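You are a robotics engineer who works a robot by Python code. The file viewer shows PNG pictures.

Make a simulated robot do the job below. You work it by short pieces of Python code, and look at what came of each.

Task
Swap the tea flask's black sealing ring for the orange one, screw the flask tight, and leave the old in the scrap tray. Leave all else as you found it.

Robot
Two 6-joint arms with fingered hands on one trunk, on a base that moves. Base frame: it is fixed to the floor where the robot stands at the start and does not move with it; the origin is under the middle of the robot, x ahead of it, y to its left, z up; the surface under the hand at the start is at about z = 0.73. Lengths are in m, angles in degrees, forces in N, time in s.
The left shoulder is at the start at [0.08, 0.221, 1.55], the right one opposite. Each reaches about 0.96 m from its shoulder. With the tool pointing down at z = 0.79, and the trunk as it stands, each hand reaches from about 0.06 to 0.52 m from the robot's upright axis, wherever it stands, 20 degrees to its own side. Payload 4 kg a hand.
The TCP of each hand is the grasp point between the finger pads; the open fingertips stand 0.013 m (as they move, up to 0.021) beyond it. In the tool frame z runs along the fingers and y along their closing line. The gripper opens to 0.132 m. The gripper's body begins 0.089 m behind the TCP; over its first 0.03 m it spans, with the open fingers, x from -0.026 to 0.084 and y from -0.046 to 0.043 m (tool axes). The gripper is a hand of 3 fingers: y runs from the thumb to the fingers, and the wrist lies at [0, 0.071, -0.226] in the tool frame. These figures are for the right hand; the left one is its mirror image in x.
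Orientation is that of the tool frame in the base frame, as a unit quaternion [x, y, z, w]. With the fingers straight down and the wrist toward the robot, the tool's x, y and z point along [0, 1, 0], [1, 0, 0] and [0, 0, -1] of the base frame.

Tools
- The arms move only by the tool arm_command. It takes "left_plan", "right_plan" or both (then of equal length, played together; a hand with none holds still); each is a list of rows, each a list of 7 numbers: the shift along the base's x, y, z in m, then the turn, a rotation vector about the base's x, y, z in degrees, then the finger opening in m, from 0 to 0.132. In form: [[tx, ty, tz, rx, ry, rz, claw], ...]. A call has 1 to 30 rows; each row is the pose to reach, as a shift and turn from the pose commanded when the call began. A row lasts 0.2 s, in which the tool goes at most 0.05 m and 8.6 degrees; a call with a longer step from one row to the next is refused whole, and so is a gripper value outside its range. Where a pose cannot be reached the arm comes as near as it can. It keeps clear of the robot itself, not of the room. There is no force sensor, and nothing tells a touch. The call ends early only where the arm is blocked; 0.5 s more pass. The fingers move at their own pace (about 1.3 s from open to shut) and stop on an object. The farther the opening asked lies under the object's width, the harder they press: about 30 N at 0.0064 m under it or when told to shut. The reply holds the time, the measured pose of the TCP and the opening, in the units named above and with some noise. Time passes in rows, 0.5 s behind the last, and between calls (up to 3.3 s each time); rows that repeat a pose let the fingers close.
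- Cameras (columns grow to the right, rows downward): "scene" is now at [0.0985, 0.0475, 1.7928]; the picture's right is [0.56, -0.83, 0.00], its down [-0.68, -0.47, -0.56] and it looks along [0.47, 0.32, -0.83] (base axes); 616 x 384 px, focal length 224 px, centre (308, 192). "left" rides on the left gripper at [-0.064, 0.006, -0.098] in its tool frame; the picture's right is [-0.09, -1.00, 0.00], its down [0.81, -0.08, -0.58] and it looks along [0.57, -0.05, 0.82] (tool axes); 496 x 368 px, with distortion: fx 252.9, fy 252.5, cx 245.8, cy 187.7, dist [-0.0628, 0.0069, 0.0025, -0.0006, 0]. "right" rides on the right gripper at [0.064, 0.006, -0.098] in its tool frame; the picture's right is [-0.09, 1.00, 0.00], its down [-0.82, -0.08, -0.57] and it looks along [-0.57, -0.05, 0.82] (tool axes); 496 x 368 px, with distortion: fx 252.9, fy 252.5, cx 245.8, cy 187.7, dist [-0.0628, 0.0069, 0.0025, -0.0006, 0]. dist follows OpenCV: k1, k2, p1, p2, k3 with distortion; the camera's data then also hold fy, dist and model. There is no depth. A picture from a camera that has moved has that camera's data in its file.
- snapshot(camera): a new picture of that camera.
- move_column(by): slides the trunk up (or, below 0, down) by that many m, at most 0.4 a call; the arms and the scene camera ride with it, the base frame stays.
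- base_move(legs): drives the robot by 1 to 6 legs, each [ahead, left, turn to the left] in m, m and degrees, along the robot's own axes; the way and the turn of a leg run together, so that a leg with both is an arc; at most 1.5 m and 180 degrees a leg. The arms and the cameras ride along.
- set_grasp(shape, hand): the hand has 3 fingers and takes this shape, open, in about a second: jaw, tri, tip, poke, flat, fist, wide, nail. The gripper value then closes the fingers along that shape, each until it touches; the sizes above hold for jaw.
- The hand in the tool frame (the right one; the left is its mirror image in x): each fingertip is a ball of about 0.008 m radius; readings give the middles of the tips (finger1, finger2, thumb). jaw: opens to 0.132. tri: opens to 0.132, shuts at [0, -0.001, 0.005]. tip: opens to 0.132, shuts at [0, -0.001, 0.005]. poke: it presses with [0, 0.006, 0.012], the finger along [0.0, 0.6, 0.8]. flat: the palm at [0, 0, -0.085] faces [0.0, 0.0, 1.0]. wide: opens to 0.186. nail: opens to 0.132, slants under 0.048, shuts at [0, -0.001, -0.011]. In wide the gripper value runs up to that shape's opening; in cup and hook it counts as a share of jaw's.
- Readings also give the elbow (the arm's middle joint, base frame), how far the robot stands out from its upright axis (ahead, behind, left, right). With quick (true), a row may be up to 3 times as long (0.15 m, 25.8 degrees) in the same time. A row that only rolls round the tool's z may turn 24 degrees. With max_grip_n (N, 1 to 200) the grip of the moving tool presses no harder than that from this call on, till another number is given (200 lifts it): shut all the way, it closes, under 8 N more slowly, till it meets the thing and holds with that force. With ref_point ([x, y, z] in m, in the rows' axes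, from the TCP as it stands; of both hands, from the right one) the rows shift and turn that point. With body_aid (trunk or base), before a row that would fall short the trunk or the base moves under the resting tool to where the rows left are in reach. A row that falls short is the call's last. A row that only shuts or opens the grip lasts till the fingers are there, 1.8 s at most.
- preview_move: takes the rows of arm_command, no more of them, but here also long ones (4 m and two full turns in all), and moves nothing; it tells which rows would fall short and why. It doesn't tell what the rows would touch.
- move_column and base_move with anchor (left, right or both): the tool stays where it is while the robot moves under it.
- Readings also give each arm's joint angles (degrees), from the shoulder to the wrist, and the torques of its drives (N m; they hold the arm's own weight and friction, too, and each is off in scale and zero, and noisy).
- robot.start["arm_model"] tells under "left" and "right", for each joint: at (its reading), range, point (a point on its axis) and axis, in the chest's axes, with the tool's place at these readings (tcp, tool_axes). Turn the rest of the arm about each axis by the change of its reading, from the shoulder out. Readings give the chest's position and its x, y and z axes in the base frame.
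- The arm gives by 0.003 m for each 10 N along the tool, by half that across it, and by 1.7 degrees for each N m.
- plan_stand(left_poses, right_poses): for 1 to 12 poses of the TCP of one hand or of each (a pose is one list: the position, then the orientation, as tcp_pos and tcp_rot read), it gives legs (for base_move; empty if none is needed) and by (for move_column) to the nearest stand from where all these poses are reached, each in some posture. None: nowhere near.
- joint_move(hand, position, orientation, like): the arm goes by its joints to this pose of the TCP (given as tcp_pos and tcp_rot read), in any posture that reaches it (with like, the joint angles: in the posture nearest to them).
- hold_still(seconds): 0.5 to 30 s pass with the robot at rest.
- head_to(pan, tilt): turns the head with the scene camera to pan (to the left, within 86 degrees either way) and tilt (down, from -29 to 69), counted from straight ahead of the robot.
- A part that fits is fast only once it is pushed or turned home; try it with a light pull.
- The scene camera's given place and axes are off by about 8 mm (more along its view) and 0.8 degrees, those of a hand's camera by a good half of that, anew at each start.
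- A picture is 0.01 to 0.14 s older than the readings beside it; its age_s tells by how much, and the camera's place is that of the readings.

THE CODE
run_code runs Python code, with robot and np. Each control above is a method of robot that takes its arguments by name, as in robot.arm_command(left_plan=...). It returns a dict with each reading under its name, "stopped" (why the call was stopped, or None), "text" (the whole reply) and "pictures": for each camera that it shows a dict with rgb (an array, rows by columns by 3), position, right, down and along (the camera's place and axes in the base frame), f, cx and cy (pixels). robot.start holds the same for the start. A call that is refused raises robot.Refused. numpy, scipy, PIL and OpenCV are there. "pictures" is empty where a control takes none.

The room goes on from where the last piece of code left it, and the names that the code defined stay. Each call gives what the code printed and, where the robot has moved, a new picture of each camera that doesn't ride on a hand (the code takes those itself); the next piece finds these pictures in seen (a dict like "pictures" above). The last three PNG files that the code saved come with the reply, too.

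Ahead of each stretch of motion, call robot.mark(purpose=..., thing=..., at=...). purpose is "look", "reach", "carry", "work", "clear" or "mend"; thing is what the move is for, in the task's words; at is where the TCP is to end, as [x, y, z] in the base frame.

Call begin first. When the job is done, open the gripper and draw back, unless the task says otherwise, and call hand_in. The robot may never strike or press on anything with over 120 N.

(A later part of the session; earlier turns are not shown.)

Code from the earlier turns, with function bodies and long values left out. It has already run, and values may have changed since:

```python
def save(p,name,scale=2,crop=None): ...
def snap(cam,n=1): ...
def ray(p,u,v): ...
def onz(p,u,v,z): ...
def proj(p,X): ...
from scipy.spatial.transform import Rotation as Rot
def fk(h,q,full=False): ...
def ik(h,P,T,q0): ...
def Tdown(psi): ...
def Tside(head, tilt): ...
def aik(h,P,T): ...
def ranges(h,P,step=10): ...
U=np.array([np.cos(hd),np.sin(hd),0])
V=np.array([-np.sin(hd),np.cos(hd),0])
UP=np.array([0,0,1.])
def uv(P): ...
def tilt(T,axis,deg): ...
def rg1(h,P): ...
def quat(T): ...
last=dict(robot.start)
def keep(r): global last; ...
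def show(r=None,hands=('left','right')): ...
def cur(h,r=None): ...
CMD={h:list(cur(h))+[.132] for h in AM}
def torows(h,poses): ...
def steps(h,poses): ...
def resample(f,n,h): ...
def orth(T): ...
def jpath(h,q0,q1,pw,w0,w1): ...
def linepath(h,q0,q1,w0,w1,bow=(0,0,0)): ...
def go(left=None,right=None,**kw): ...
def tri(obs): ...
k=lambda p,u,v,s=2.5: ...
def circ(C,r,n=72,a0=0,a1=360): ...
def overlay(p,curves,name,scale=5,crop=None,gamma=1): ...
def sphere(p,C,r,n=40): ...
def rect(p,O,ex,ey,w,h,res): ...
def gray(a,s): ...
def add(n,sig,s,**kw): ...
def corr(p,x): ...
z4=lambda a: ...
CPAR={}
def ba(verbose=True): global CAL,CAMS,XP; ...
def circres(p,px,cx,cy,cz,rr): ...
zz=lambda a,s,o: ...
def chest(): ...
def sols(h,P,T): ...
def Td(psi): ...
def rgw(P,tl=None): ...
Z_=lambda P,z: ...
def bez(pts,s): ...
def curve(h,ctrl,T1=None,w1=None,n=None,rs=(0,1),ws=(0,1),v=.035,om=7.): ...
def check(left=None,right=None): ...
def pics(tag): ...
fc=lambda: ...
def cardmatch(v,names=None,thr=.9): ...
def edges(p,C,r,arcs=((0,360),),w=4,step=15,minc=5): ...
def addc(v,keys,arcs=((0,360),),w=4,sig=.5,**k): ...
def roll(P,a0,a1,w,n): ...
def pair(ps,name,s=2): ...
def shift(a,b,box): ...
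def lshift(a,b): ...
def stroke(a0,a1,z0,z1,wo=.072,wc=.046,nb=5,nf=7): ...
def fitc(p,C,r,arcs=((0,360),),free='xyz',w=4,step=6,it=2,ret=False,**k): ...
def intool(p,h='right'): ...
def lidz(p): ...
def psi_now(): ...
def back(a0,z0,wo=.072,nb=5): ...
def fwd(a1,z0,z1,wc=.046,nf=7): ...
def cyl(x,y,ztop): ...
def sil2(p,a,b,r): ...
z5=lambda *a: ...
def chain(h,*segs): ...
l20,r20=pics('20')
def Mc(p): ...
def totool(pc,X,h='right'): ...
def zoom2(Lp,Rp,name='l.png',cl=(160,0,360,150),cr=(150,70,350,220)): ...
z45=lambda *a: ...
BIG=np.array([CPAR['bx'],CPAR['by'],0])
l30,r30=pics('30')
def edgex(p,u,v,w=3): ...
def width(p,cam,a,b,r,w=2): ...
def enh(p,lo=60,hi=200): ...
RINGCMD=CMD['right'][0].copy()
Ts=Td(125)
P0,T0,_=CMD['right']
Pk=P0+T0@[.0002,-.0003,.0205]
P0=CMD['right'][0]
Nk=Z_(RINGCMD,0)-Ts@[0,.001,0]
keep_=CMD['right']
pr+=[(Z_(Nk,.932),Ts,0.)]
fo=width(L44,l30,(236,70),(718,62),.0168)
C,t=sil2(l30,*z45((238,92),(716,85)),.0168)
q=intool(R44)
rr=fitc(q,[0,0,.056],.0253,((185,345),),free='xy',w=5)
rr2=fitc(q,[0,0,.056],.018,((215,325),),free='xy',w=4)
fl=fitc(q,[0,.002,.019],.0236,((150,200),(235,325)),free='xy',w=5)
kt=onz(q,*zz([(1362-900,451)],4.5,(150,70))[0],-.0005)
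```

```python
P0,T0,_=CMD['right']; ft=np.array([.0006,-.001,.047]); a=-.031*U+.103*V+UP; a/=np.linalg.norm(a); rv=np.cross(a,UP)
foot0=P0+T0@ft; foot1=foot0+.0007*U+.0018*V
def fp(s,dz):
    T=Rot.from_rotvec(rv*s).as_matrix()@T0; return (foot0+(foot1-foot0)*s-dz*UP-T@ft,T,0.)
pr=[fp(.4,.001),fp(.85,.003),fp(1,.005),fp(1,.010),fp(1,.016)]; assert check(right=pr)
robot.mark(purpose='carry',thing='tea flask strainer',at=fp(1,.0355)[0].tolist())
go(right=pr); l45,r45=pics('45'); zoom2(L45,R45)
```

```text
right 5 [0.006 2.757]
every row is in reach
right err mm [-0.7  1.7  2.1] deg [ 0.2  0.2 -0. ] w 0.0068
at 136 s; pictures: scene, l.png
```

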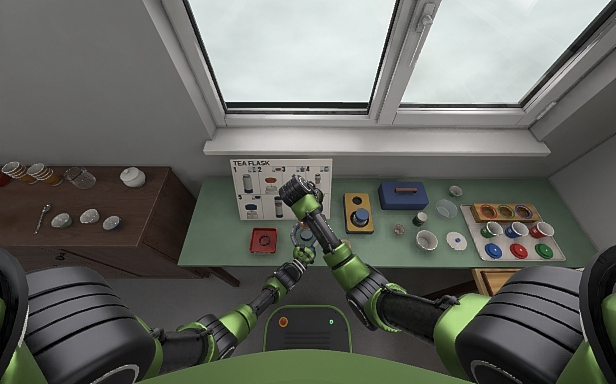

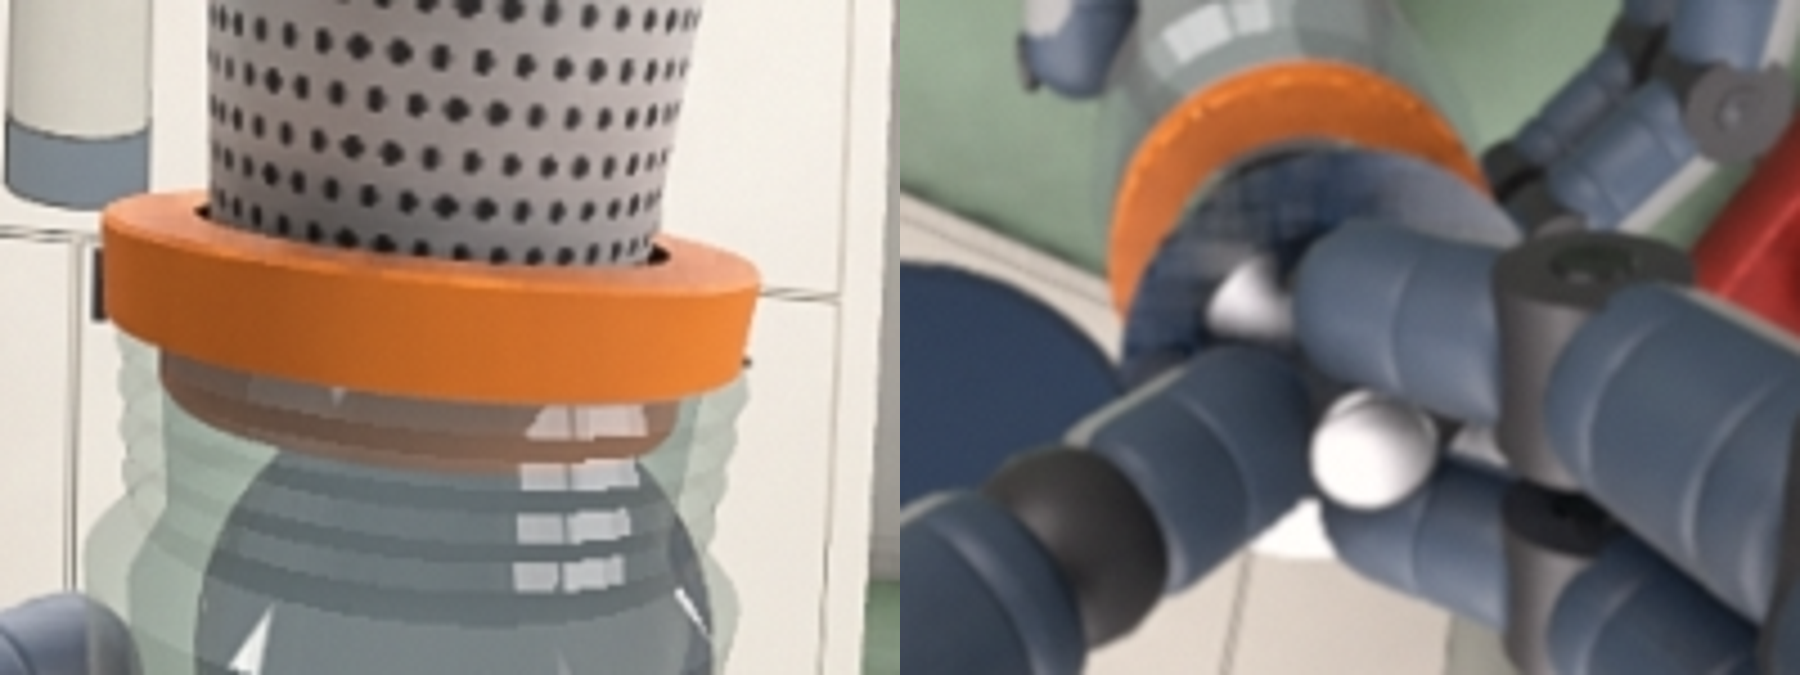

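```python
P0,T0,_=CMD['right']; P1=P0-.0008*U-.0004*V
go(right=[(P1-d*UP,T0,0.) for d in (.003,.010,.016,.0195)]); show(hands=('right',)); l46,r46=pics('46'); zoom2(L46,R46)
```

```text
right err mm [ 1.2  1.4 -0.4] deg [ 0.1  0.3 -0. ] w 0.0065
t 136.9 stopped None base [0.1212, 0.3014, 17.2] chest [0.121, 0.3002, 1.4592]
right [0.5784, 0.4402, 0.896] [-0.439, 0.897, 0.055, -0.009] w 0.0065 q [-34.7, 10.0, 0.0, 91.6, -34.3, -97.9, -95.7] tq [-1.41, 9.93, -0.35, 9.33, -0.5, 0.28, -0.01]
at 137 s; pictures: scene, l.png
```

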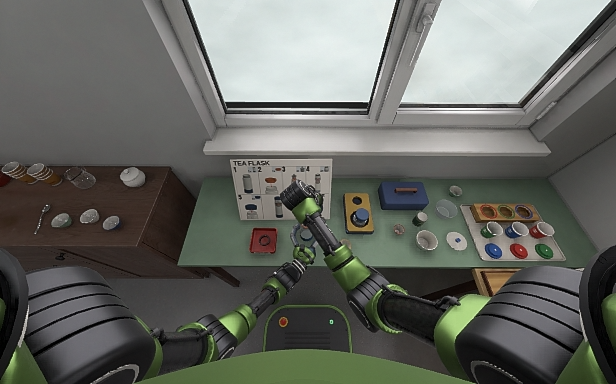

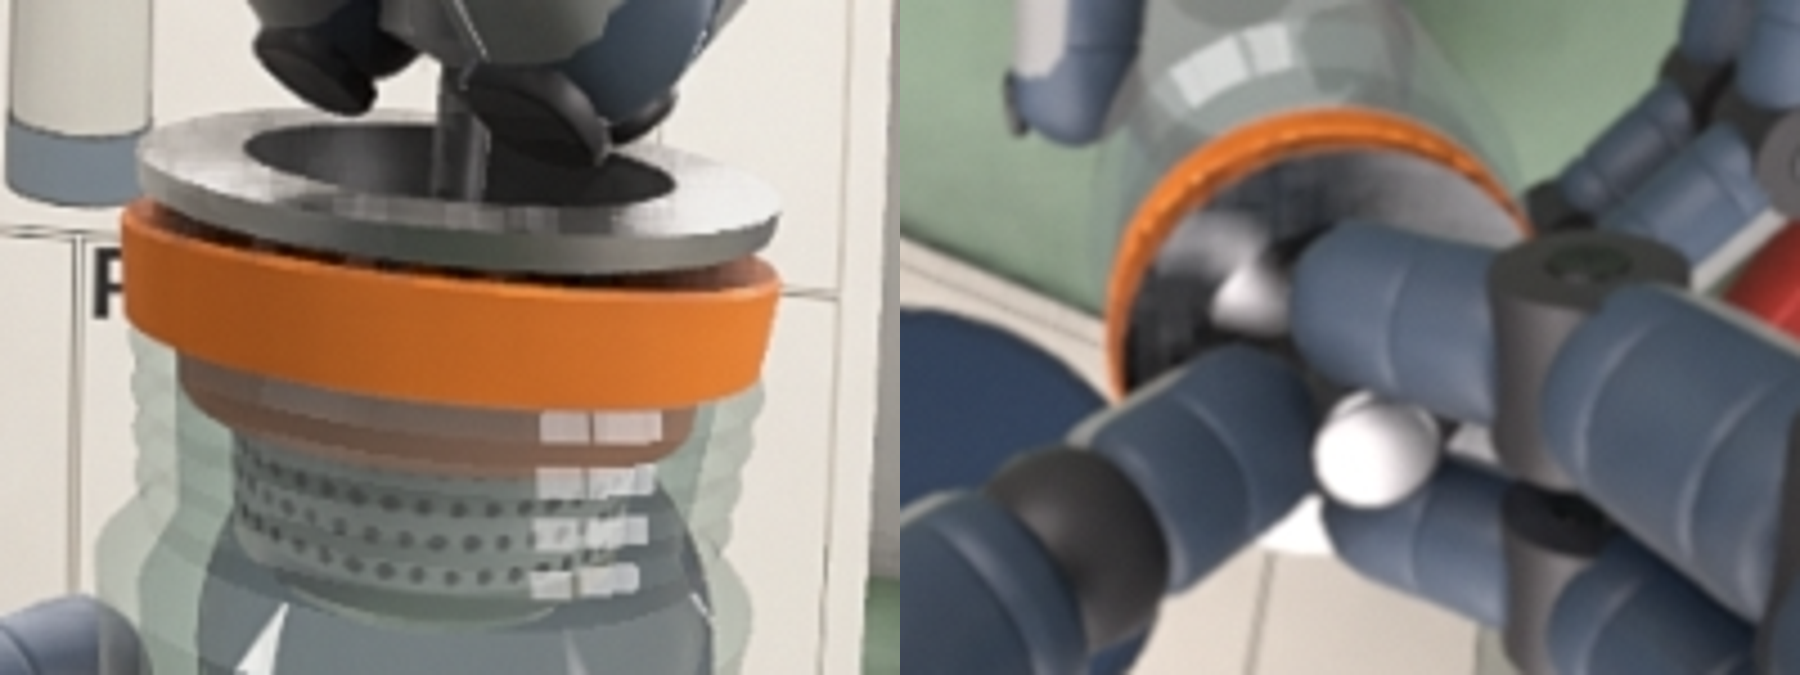

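```python
pair([L45,L46],'l.png',1.8); show(); print(last['left_fingertips'])
for p in (L41,L45,L46): print(uv(fitc(dict(l30,rgb=p['rgb']),[.577,.443,CPAR['zb']],CPAR['rb'],((200,340),(30,150)),free='xy',w=5)[0][:3]))
```

```text
t 136.9 stopped None base [0.1212, 0.3014, 17.2] chest [0.121, 0.3002, 1.4592]
left [0.5741, 0.4437, 0.8216] [-0.082, 0.705, 0.079, 0.7] w 0.0515 q [-36.6, -7.0, 0.0, 54.8, -10.8, 42.5, 98.2] tq [1.36, 3.37, -0.89, 5.65, 0.15, 0.77, 0.06]
right [0.5784, 0.4402, 0.896] [-0.439, 0.897, 0.055, -0.009] w 0.0065 q [-34.7, 10.0, 0.0, 91.6, -34.3, -97.9, -95.7] tq [-1.41, 9.93, -0.35, 9.33, -0.5, 0.28, -0.01]
[[-0.0118, 0.0321, 0.0041], [0.0115, 0.0324, 0.004], [0.0, -0.0349, 0.0046]]
[0.6819 0.2514 0.7611]
[0.6814 0.2514 0.7611]
[0.6818 0.2505 0.7611]
at 137 s; pictures: l.png
```

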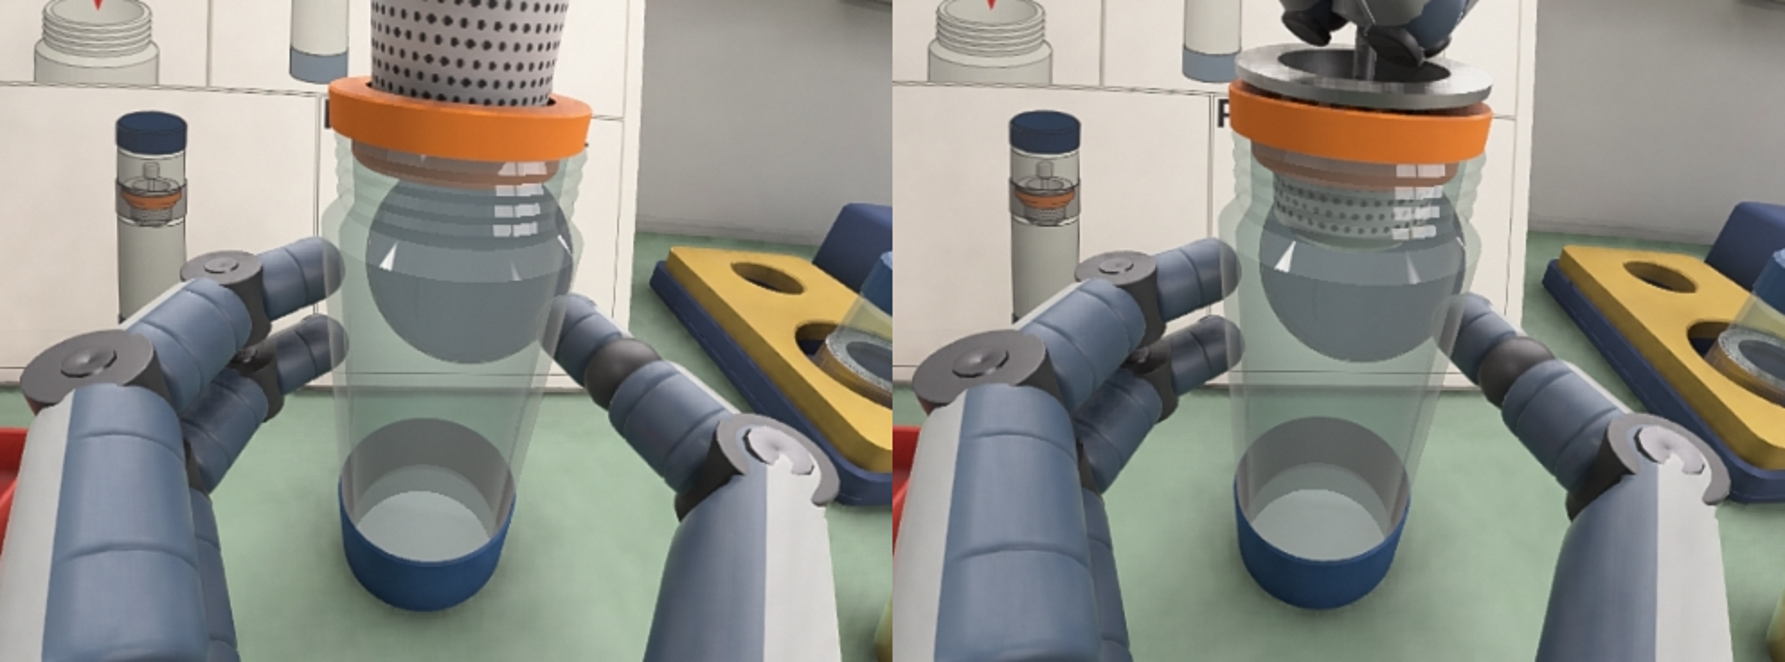

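```python
P0,T0,_=CMD['right']; P1=P0-.001*UP
robot.mark(purpose='clear',thing='tea flask strainer',at=(P1+.03*UP).tolist())
go(right=[(P1,T0,0.),(P1,T0,.012),(P1,T0,.024),(P1+.006*UP,T0,.03),(P1+.018*UP,T0,.032),(P1+.032*UP,T0,.036)])
l47,r47=pics('47'); zoom2(L47,R47)
lid=fitc(r20,Z_(BIG,.8185),.0283,((20,160),(215,325)),w=6,it=3); print(lid)
Bk=Z_(lid[0],0)-Td(165)@[0,.001,0]-[.0013,.001,0]
pr=curve('right',[Z_(P1,.95)-.06*V,Z_(Bk,.95)+.04*V,Z_(Bk,.835)],Td(165),.080,n=11,ws=(.1,.7)); print(np.array([uv(p[0]) for p in pr])); assert check(right=pr)
```

```text
right err mm [ 2.4  1.6 -1.4] deg [ 0.2  0.2 -0. ] w 0.0352
(array([0.7096, 0.2291, 0.8166, 0.0283]), 37, 0.23)
[[0.6827 0.2314 0.9323]
 [0.6867 0.2095 0.9366]
 [0.6934 0.183  0.939 ]
 [0.7022 0.1537 0.9383]
 [0.7122 0.1229 0.9336]
 [0.7223 0.0926 0.9242]
 [0.7314 0.0648 0.9097]
 [0.7384 0.0416 0.891 ]
 [0.7427 0.0244 0.8702]
 [0.7446 0.0132 0.8505]
 [0.745  0.0069 0.835 ]]
right 11 [0.033 4.353]
every row is in reach
at 139 s; pictures: scene, l.png
```

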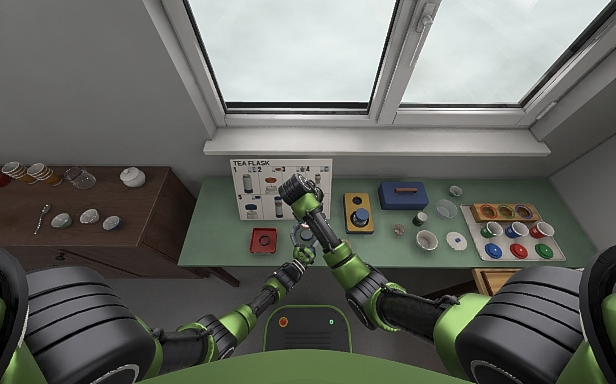

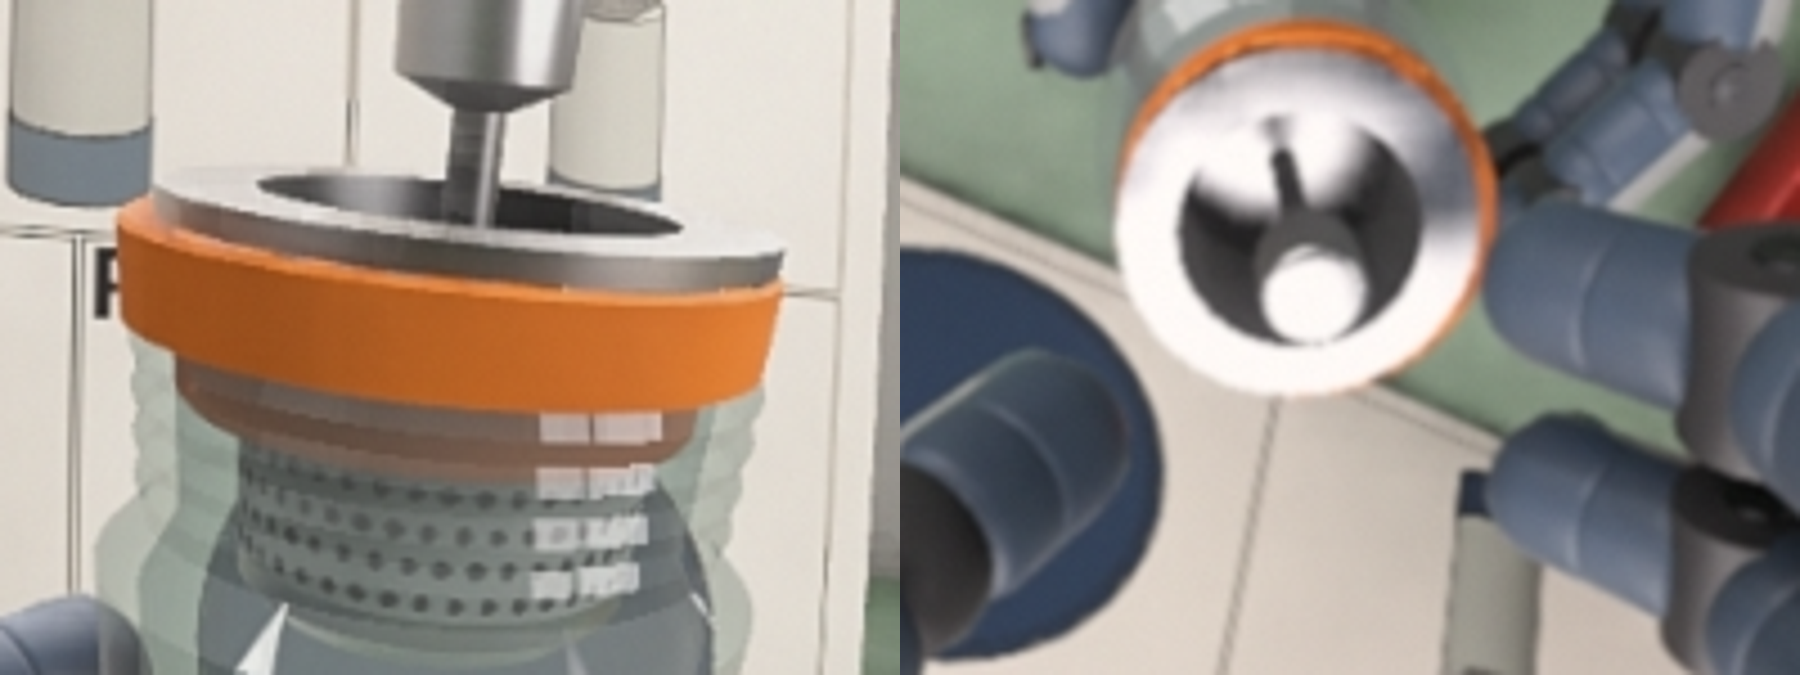

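```python
robot.mark(purpose='reach',thing='tea flask upper chamber',at=Z_(Bk,.782).tolist())
go(right=pr+[(Z_(Bk,.815),Td(165),.08)]); show(hands=('right',))
l48,r48=pics('48'); q=intool(R48)
lid=fitc(q,[0,.001,-.002],.0283,((20,160),(215,325)),w=7,it=3); print(lid)
overlay(q,[circ(lid[0][:3],.0283,60)],'r.png',2.5)
```

```text
right err mm [ 1.   0.4 -1. ] deg [-0.1  0.2 -0.3] w 0.0805
t 142.2 stopped None base [0.1211, 0.3014, 17.2] chest [0.1211, 0.2997, 1.4592]
right [0.7103, 0.2285, 0.814] [0.719, -0.695, -0.001, 0.002] w 0.0805 q [0.2, 2.6, 0.0, 86.1, -12.3, -50.5, -160.7] tq [-0.7, 7.95, -0.16, 10.06, -0.32, 0.69, -0.02]
(array([ 0.0003,  0.0007, -0.003 ,  0.0283]), 36, 0.21)
at 142 s; pictures: scene, r.png
```

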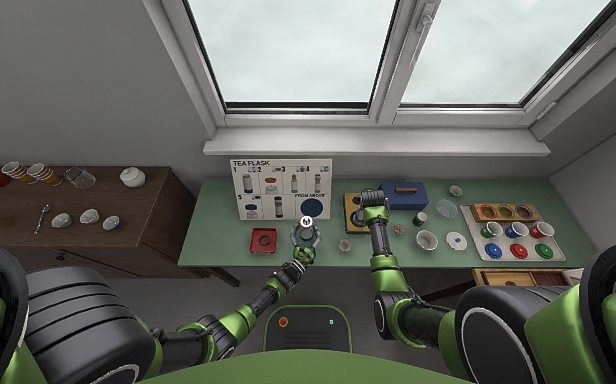

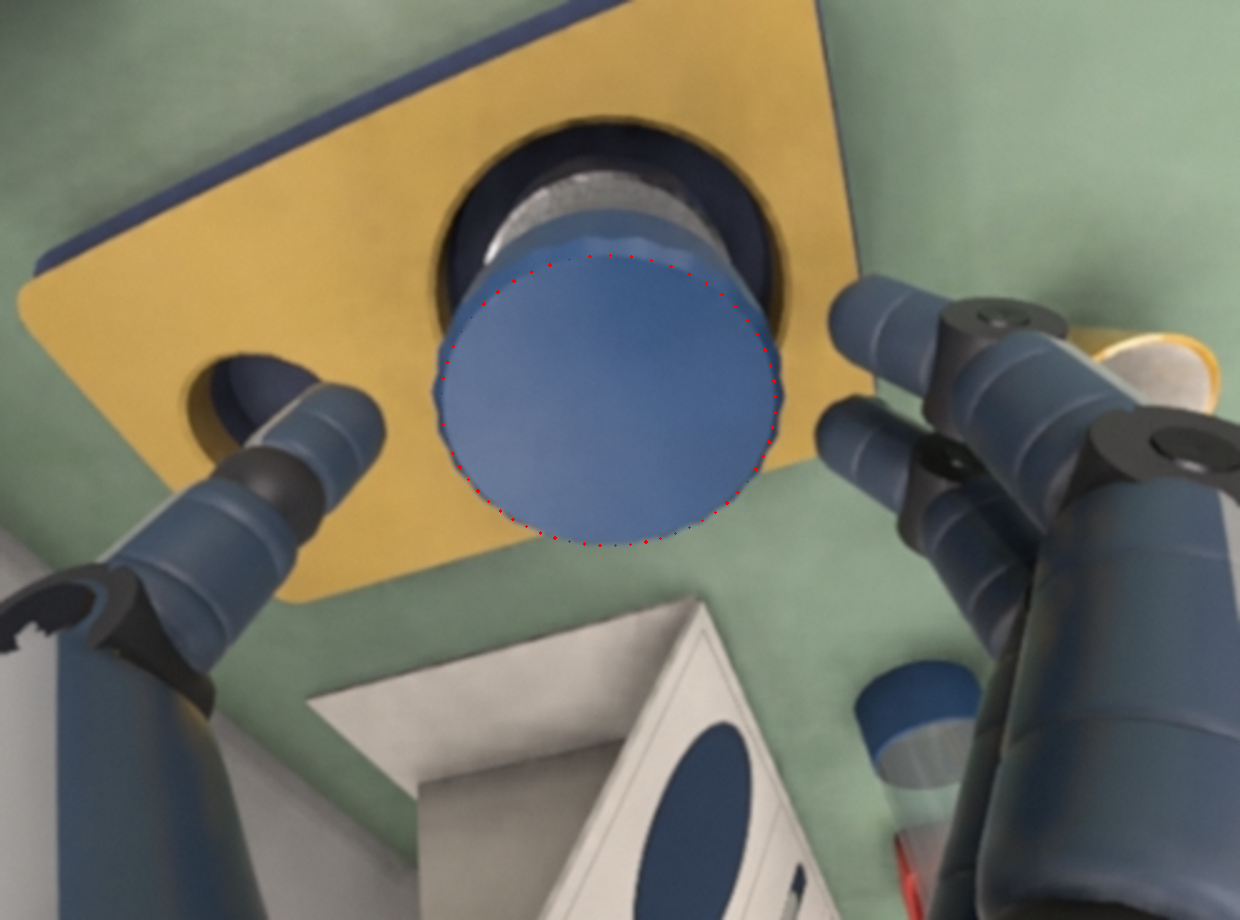

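```python
P0,T0,_=CMD['right']; Pk=P0+T0@[.0002,-.0003,.033]
go(right=[(P0+(Pk-P0)*s,T0,w) for s,w in ((.3,.078),(.7,.074),(1,.068),(1,.058),(1,.046),(1,.044))],max_grip_n=200); print(last['right_fingertips'])
l49,r49=pics('49'); print(fitc(intool(R49),[0,.001,-.036],.0283,((20,160),(215,325)),w=7,it=3))
P0=CMD['right'][0]; FC=.6821*U+.2507*V; wc=.044
pr=[(P0+d*UP,T0,wc) for d in (.005,.02,.045)]
keep_=CMD['right']; CMD['right']=list(pr[-1]); pr+=curve('right',[Z_(P0,.93),Z_(P0,.985)+.06*V,Z_(FC,1.0)-.03*V,Z_(FC,.955)],Td(198),n=12,rs=(.35,.95)); CMD['right']=keep_
pr+=[(Z_(FC,z),Td(198),wc) for z in (.941,.932,.928)]
print(np.array([uv(p[0]) for p in pr])); assert check(right=pr)
robot.mark(purpose='carry',thing='tea flask upper chamber',at=Z_(FC,.928).tolist())
go(right=pr); show()
l50,r50=pics('50'); zoom2(L50,R50); print(fitc(intool(R50),[0,.001,-.036],.0283,((20,160),(215,325)),w=7,it=3))
```

```text
right err mm [ 2.1  1.6 -2.9] deg [-0.1  0.2 -0.3] w 0.0503
[[0.012, 0.0337, 0.0054], [-0.0118, 0.0334, 0.0048], [0.0001, -0.0318, 0.0027]]
(array([-0.0002,  0.002 , -0.0383,  0.0283]), 32, 0.21)
[[0.7453 0.0066 0.787 ]
 [0.7453 0.0066 0.802 ]
 [0.7453 0.0066 0.827 ]
 [0.7452 0.0073 0.8448]
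 [0.745  0.011  0.8683]
 [0.7438 0.0203 0.8953]
 [0.7406 0.0377 0.9221]
 [0.7348 0.0631 0.9448]
 [0.7267 0.0936 0.9615]
 [0.7172 0.1264 0.9723]
 [0.7072 0.1591 0.9778]
 [0.6977 0.1898 0.9785]
 [0.6895 0.2169 0.9746]
 [0.684  0.2382 0.9663]
 [0.6821 0.2507 0.955 ]
 [0.6821 0.2507 0.941 ]
 [0.6821 0.2507 0.932 ]
 [0.6821 0.2507 0.928 ]]
right 18 [0.036 5.453]
every row is in reach
right err mm [ 0.   0.3 -0.2] deg [-0.1  0.1  0. ] w 0.0502
t 148.7 stopped None base [0.1211, 0.3014, 17.2] chest [0.1208, 0.2994, 1.4605]
left [0.574, 0.4437, 0.8216] [-0.082, 0.705, 0.079, 0.7] w 0.0515 q [-36.6, -7.0, 0.0, 54.8, -10.8, 42.5, 98.2] tq [1.33, 3.68, -0.72, 5.84, 0.29, 0.79, 0.1]
right [0.5767, 0.4425, 0.9278] [0.888, -0.46, 0.0, 0.001] w 0.0502 q [-31.0, 2.0, 0.0, 105.7, -8.8, -68.7, -166.9] tq [-0.9, 8.32, -0.12, 10.36, -0.22, 0.75, -0.01]
(array([ 0.0032,  0.0024, -0.0404,  0.0283]), 34, 0.51)
at 149 s; pictures: scene, l.png
```

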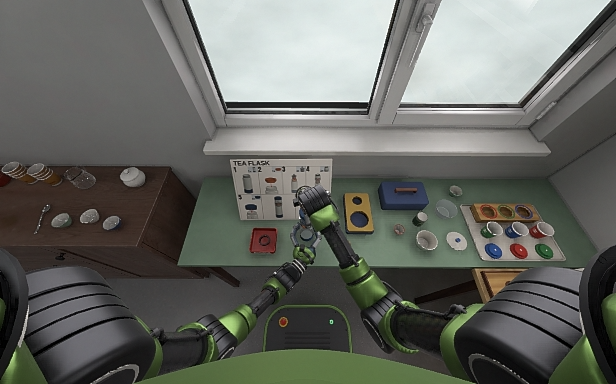

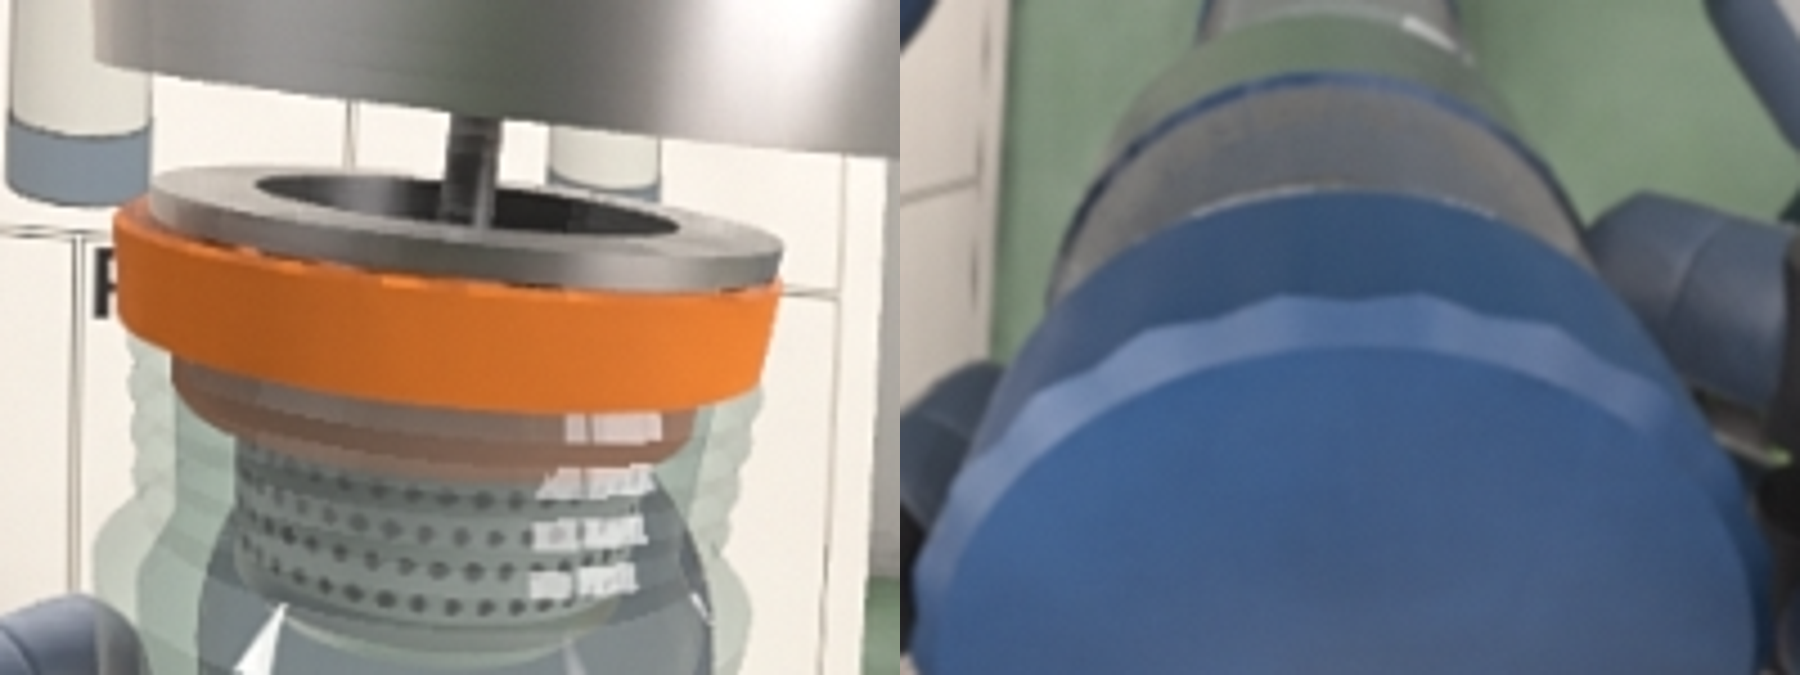

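```python
lc=dict(l30,rgb=L50['rgb'])
save(L50,'l.png',6,(165,0,385,130))
def wd(p,a,b,r,w=2):
    a=edgex(p,*a,w); b=edgex(p,*b,w); C,t=sil2(l30,a,b,r); return uv(C),np.round([a[0],b[0]],2)
row=L50['rgb'][20].astype(int); print([ (u,row[u].sum()) for u in range(362,385,2)])
print('ring',width(L50,l30,(116,270),(772,335),.0253))
print('neck inner',width(L50,l30,(173,400),(706,445),.0214))
print('ref L18 collar',sil2(l30,*z5((202,190),(1092,288)),.0297)[0]@np.array([U,V,UP]).T,'black',width(L18,l30,(123,265),(768,325),.0253))
```

```text
[(362, np.int64(416)), (364, np.int64(413)), (366, np.int64(405)), (368, np.int64(397)), (370, np.int64(480)), (372, np.int64(511)), (374, np.int64(510)), (376, np.int64(513)), (378, np.int64(514)), (380, np.int64(515)), (382, np.int64(523)), (384, np.int64(520))]
ring (array([0.6815, 0.2516, 0.8734]), array([183.59, 330.87]))
neck inner (array([0.6809, 0.2506, 0.8643]), array([198.66, 316.5 ]))
ref L18 collar [0.6832 0.2514 0.8794] black (array([0.6844, 0.2515, 0.8734]), array([184.94, 328.28]))
at 149 s; pictures: l.png
```

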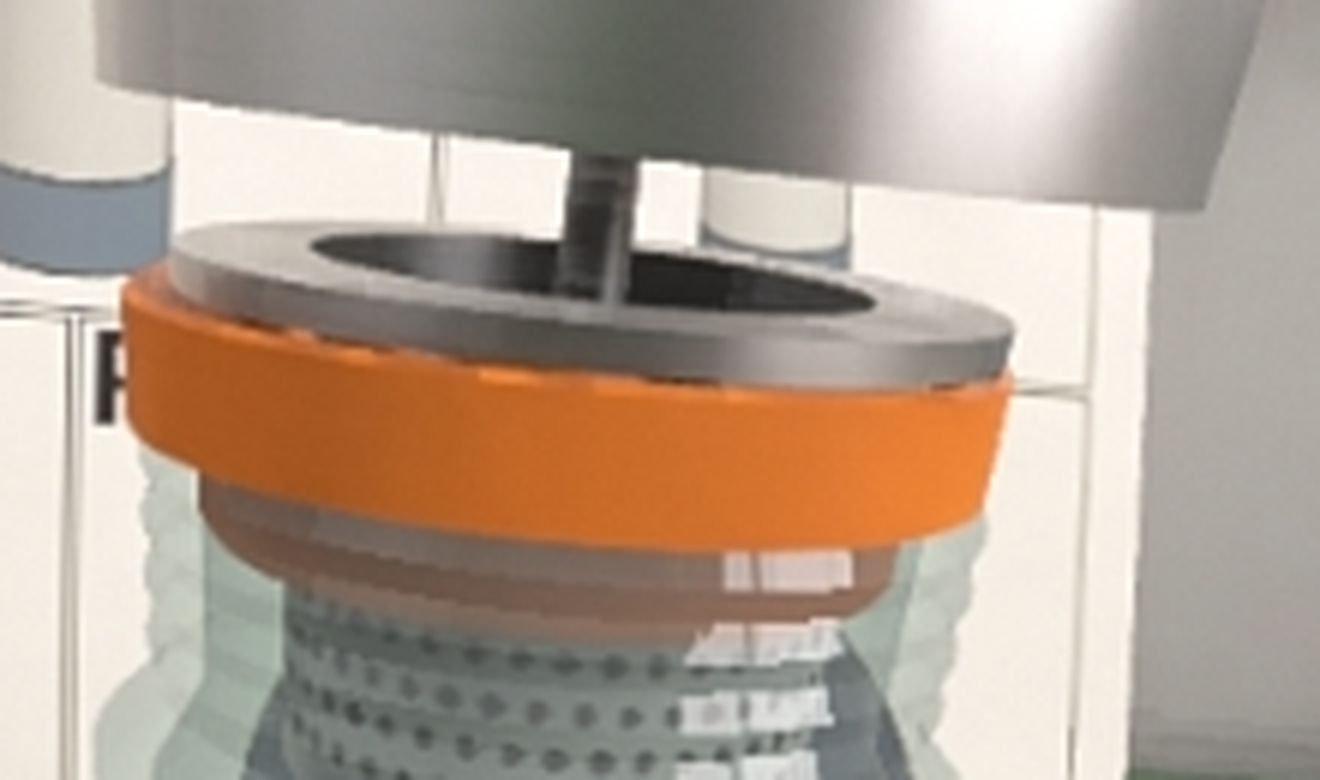

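```python
z6=lambda *a:zz(a,6,(165,0))
print('collar sides',wd(L50,*z6((97,55),(1213,180)),.0297))
C,t=sil2(l30,*z6((98,78),(1205,211)),.0297); print('corners',uv(C),t)
# lean from the two outlines
for pts in (z6((95,8),(97,65)),z6((1262,10),(1212,190))):
    a,b=[ray(l30,*edgex(L50,*p,2)) for p in pts]; n=np.cross(a,b); n/=np.linalg.norm(n); print('outline lean',np.degrees(np.arcsin(n[2]))*np.sign(n@V))
for pts in (zz([(84*1,520)],4.5,(160,0)),): pass
# the body's own lean, by the same means
for pts in ([(183.5,135),(189,255)],[(323,150),(300,225)]):
    e=[edgex(L50,*p,4) for p in pts]; a,b=[ray(l30,*p) for p in e]; n=np.cross(a,b); n/=np.linalg.norm(n); print('body lean',np.round(e,1).tolist(),np.degrees(np.arcsin(n[2]))*np.sign(n@V))
q=intool(R50)
print('collar top',fitc(q,[0.001,.001,.013],.0297,((205,335),),free='xy',w=5),'lid bottom',fitc(q,[0.002,.002,-.0205],.0300,((215,325),),free='xy',w=5))
q=intool(R49)
print('R49 collar top',fitc(q,[0.001,.001,.015],.0297,((205,335),),free='xy',w=5),'lid bottom',fitc(q,[0.001,.002,-.019],.0300,((215,325),),free='xy',w=5))
q=intool(R12)
print('R12 (screwed on) collar top',fitc(q,[0.001,-.001,.016],.0297,((205,335),),free='xy',w=5),'lid bottom',fitc(q,[0.001,-.002,-.018],.0300,((215,325),),free='xy',w=5), 'top',fitc(q,[0.001,-.002,-.037],.0283,((20,160),(215,325)),w=5))
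```

```text
collar sides (array([0.6834, 0.2478, 0.8876]), array([180.45, 366.55]))
corners [0.6834 0.2477 0.8864] 0.5780726643414235
outline lean -1.2022508655613835
outline lean 0.712748246487822
body lean [[185.5, 135.0], [192.9, 255.0]] -0.13398907671929863
body lean [[323.4, 150.0], [301.8, 225.0]] -0.08903607291858673
collar top (array([0.0009, 0.0015, 0.013 , 0.0297]), 16, 0.11) lid bottom (array([ 0.0004,  0.0022, -0.0205,  0.03  ]), 13, 0.15)
R49 collar top (array([0.0001, 0.0003, 0.015 , 0.0297]), 19, 0.34) lid bottom (array([ 0.0001,  0.0023, -0.019 ,  0.03  ]), 15, 0.19)
R12 (screwed on) collar top (array([ 0.0017, -0.0016,  0.016 ,  0.0297]), 14, 0.25) lid bottom (array([ 0.0025, -0.002 , -0.018 ,  0.03  ]), 15, 0.14) top (array([ 0.002 , -0.002 , -0.0382,  0.0283]), 33, 0.11)
at 149 s; pictures: none, as the robot has not moved
```

```python
P0,T0,_=CMD['right']; P1=P0-.0014*U+.0035*V
go(right=[(P0+(P1-P0)*.7-.001*UP,T0,wc),(P1-.004*UP,T0,wc),(P1-.0075*UP,T0,wc)]); show(hands=('right',))
l51,r51=pics('51'); save(L51,'l.png',6,(165,0,385,130))
q=intool(R51); print('boot',fitc(q,[0.0,.001,.1595],CPAR['rb'],((190,255),(305,345)),free='xy',w=4),'collar top',fitc(q,[0.001,.001,.013],.0297,((205,335),),free='xy',w=5))
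q=intool(R18); print('R18 boot',fitc(q,[0.0,.001,.160],CPAR['rb'],((190,255),(305,345)),free='xy',w=4),'collar top',fitc(q,[0.001,.001,.014],.0297,((205,335),),free='xy',w=5))
```

```text
right err mm [ 1.1  1.1 -0.4] deg [-0.1  0.1  0. ] w 0.0503
t 149.8 stopped None base [0.1211, 0.3014, 17.2] chest [0.1208, 0.2993, 1.4605]
right [0.5754, 0.4462, 0.9201] [0.888, -0.46, 0.0, 0.001] w 0.0503 q [-31.6, 2.0, 0.0, 104.5, -9.3, -67.6, -166.1] tq [-0.74, 7.75, -0.34, 10.92, -0.28, 0.8, -0.03]
boot (array([0.0027, 0.0018, 0.1595, 0.0289]), 16, 0.7) collar top (array([0.0009, 0.0015, 0.013 , 0.0297]), 16, 0.09)
R18 boot (array([0.002 , 0.0001, 0.16  , 0.0289]), 16, 0.84) collar top (array([0.0032, 0.0009, 0.014 , 0.0297]), 18, 0.13)
at 150 s; pictures: scene, l.png
```

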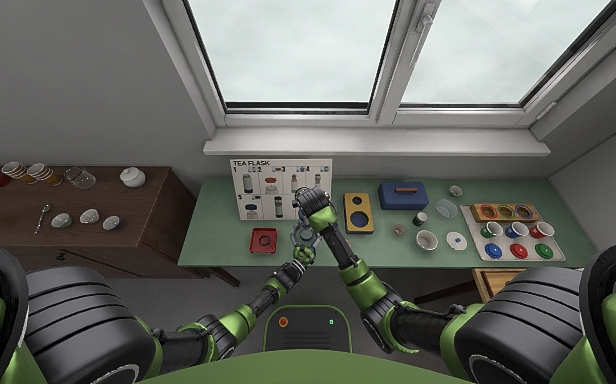

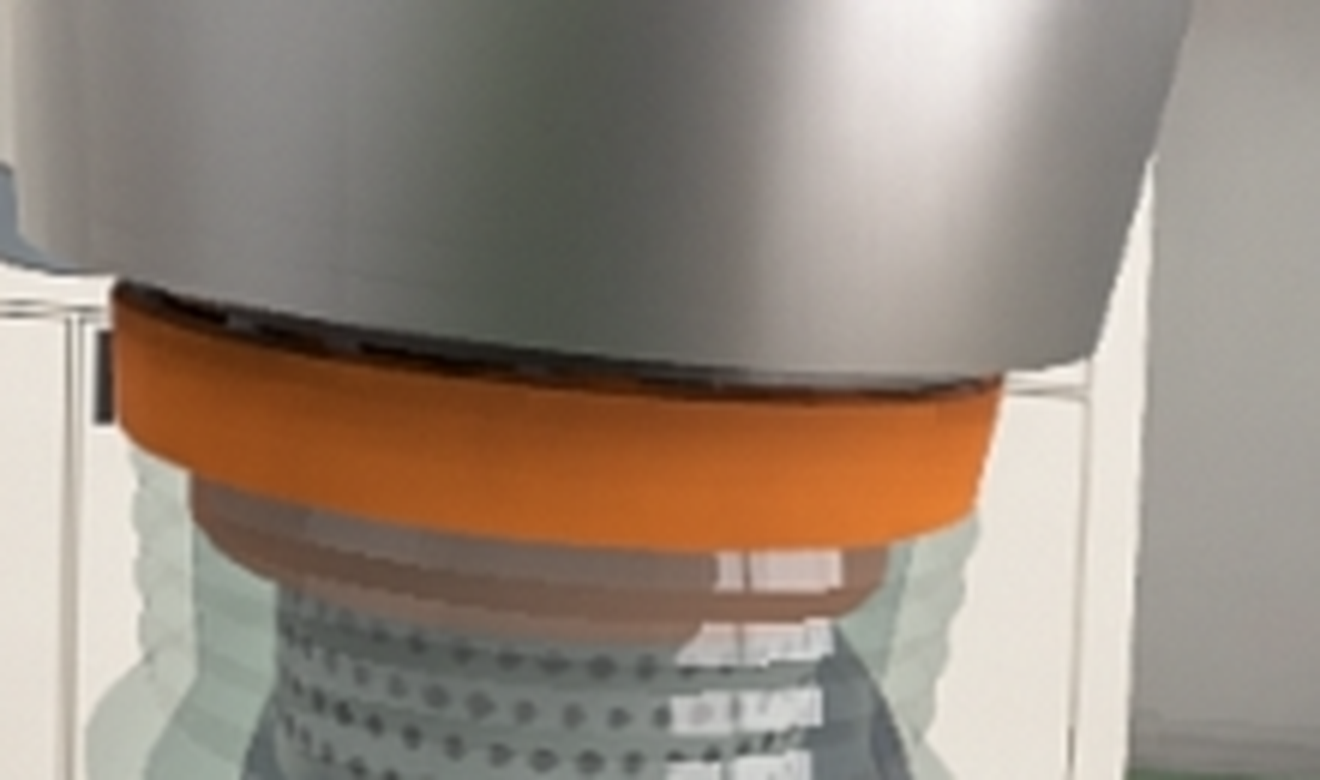

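```python
P0,T0,_=CMD['right']; P1=P0-.0002*V
go(right=[(P1-.003*UP,T0,wc),(P1-.0075*UP,T0,wc)]); show()
l52,r52=pics('52'); save(L52,'l.png',6,(160,0,380,130)); print(fitc(intool(R52),[0.002,.002,-.040],.0283,((20,160),(215,325)),w=5,it=3))
```

```text
right err mm [2.1 1.  6.1] deg [-0.1  0.1  0. ] w 0.0507
t 150.6 stopped None base [0.1212, 0.3014, 17.2] chest [0.1196, 0.2995, 1.4607]
left [0.5738, 0.4435, 0.8216] [-0.082, 0.705, 0.079, 0.7] w 0.0515 q [-36.6, -6.9, 0.0, 54.6, -10.7, 42.5, 98.2] tq [1.83, 3.49, -0.77, 5.97, 0.13, 1.02, 0.0]
right [0.5765, 0.4459, 0.9191] [0.888, -0.46, 0.0, 0.001] w 0.0507 q [-31.5, 2.1, 0.0, 103.9, -9.2, -67.1, -166.1] tq [0.04, 5.48, -0.38, 4.53, -0.15, 0.24, -0.2]
(array([ 0.0032,  0.0014, -0.0412,  0.0283]), 37, 0.39)
at 151 s; pictures: scene, l.png
```

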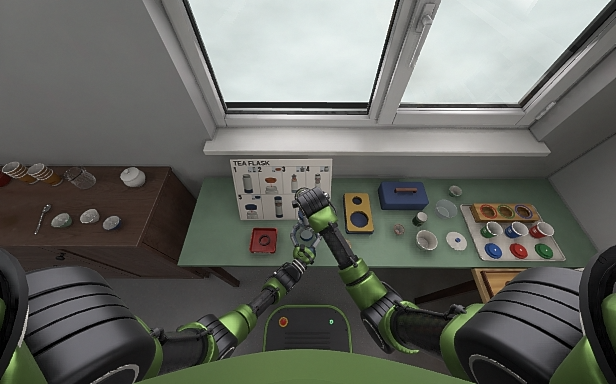

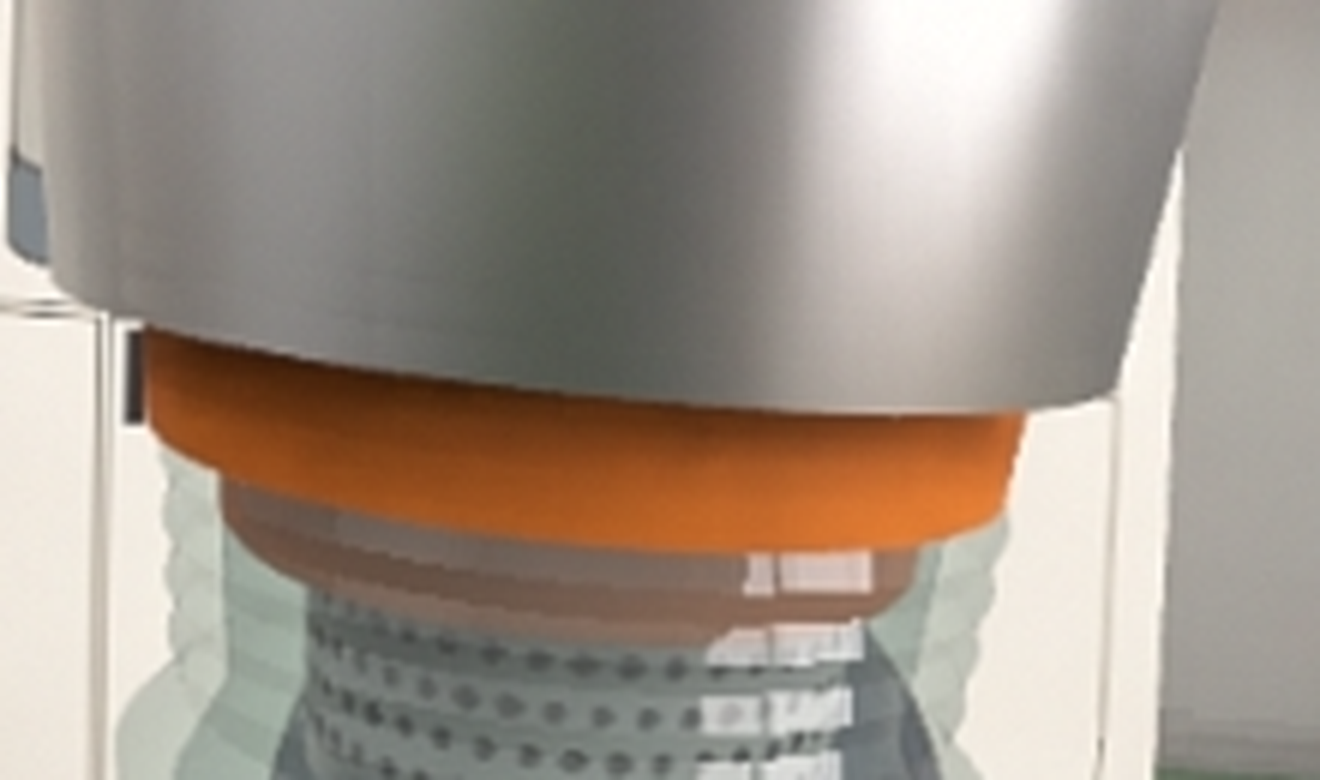

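```python
z6=lambda *a:zz(a,6,(160,0))
print('collar',wd(L52,*z6((46,200),(1130,340)),.0297),'ring',wd(L52,*z6((145,380),(1016,460)),.0253))
P0,T0,_=CMD['right']; P1=P0-.0017*U
robot.mark(purpose='mend',thing='tea flask upper chamber',at=(P1+.002*UP).tolist())
go(right=[(P0+.0075*UP,T0,wc),(P1+.0078*UP,T0,wc),(P1+.006*UP,T0,wc),(P1+.0025*UP,T0,wc)]); show(hands=('right',))
l53,r53=pics('53'); save(L53,'l.png',6,(160,0,380,130)); print(fitc(intool(R53),[0.002,.002,-.040],.0283,((20,160),(215,325)),w=5,it=3))
```

```text
collar (array([0.6822, 0.2521, 0.8803]), array([166.85, 347.62])) ring (array([0.6815, 0.2522, 0.8725]), array([181.75, 328.52]))
right err mm [ 2.2 -0.6  1.1] deg [-0.1  0.1  0. ] w 0.0508
t 151.8 stopped None base [0.1212, 0.3014, 17.2] chest [0.1203, 0.3, 1.4595]
right [0.5749, 0.4438, 0.9166] [0.888, -0.46, 0.0, 0.001] w 0.0508 q [-31.7, 1.5, 0.0, 104.2, -9.4, -66.8, -165.8] tq [-0.14, 8.04, -0.35, 10.79, -0.25, 0.72, -0.06]
(array([ 0.0034,  0.0015, -0.0408,  0.0283]), 37, 0.55)
at 152 s; pictures: scene, l.png
```

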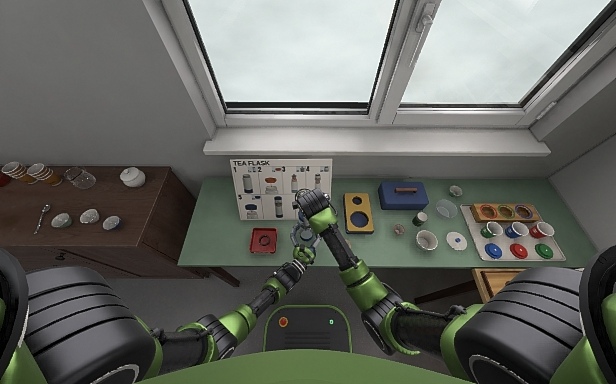

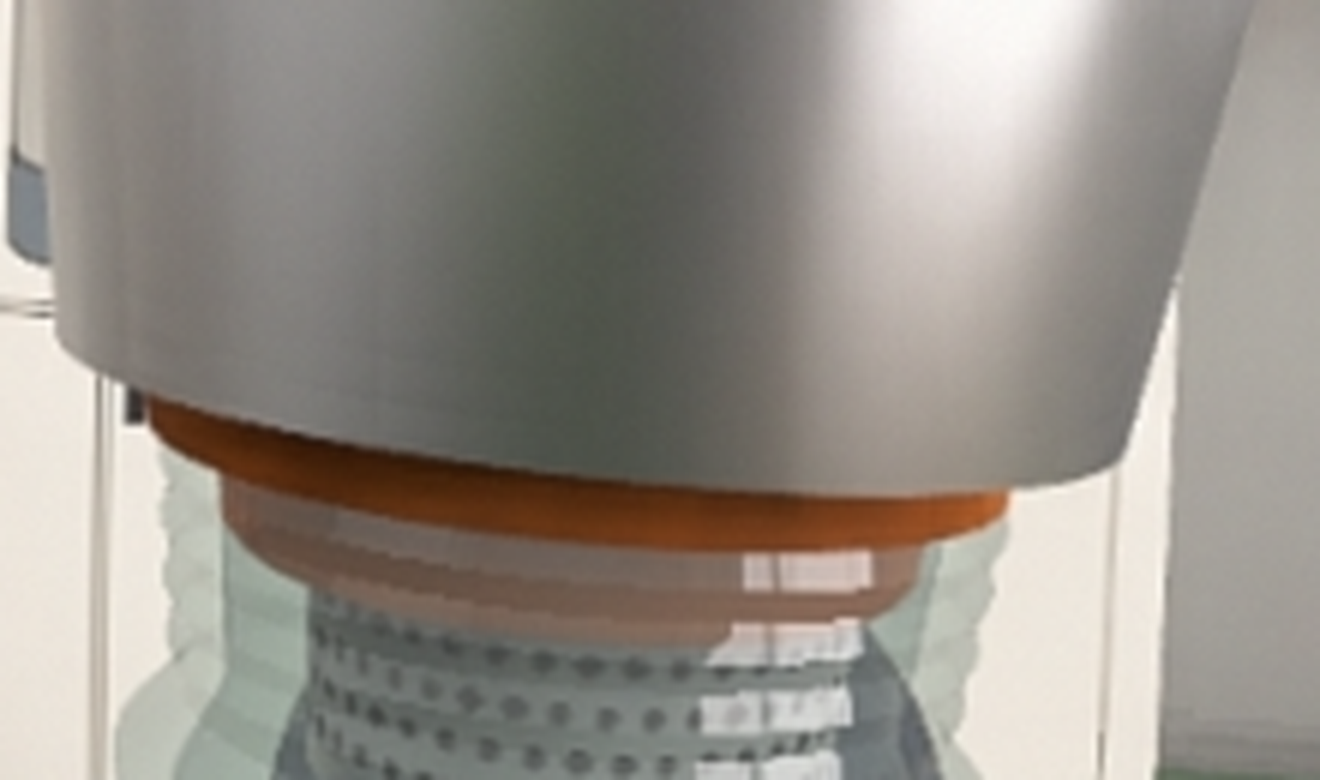

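```python
P0,T0,_=CMD['right']; P1=P0+.0003*V
robot.mark(purpose='carry',thing='tea flask upper chamber',at=(P1-.012*UP).tolist())
go(right=[(P1-d*UP,T0,wc) for d in (.003,.008,.012)]); show()
l54,r54=pics('54'); save(L54,'l.png',6,(160,0,380,130)); print(fitc(intool(R54),[0.002,.002,-.040],.0283,((20,160),(215,325)),w=5,it=3))
```

```text
right err mm [2.4 1.9 7.3] deg [-0.   0.2  0. ] w 0.051
t 152.7 stopped None base [0.1211, 0.3014, 17.2] chest [0.1181, 0.2987, 1.4588]
left [0.5739, 0.4435, 0.8216] [-0.082, 0.705, 0.08, 0.7] w 0.0515 q [-36.6, -6.8, 0.0, 54.5, -10.7, 42.5, 98.2] tq [2.05, 3.28, -0.99, 5.77, 0.25, 0.91, 0.01]
right [0.5751, 0.4466, 0.9108] [0.888, -0.46, -0.001, 0.001] w 0.051 q [-31.7, 1.9, 0.0, 102.8, -9.4, -65.9, -165.6] tq [0.51, 4.76, -0.49, 4.56, -0.43, 0.19, -0.28]
(array([ 0.0015,  0.0008, -0.0405,  0.0283]), 37, 0.21)
at 153 s; pictures: scene, l.png
```

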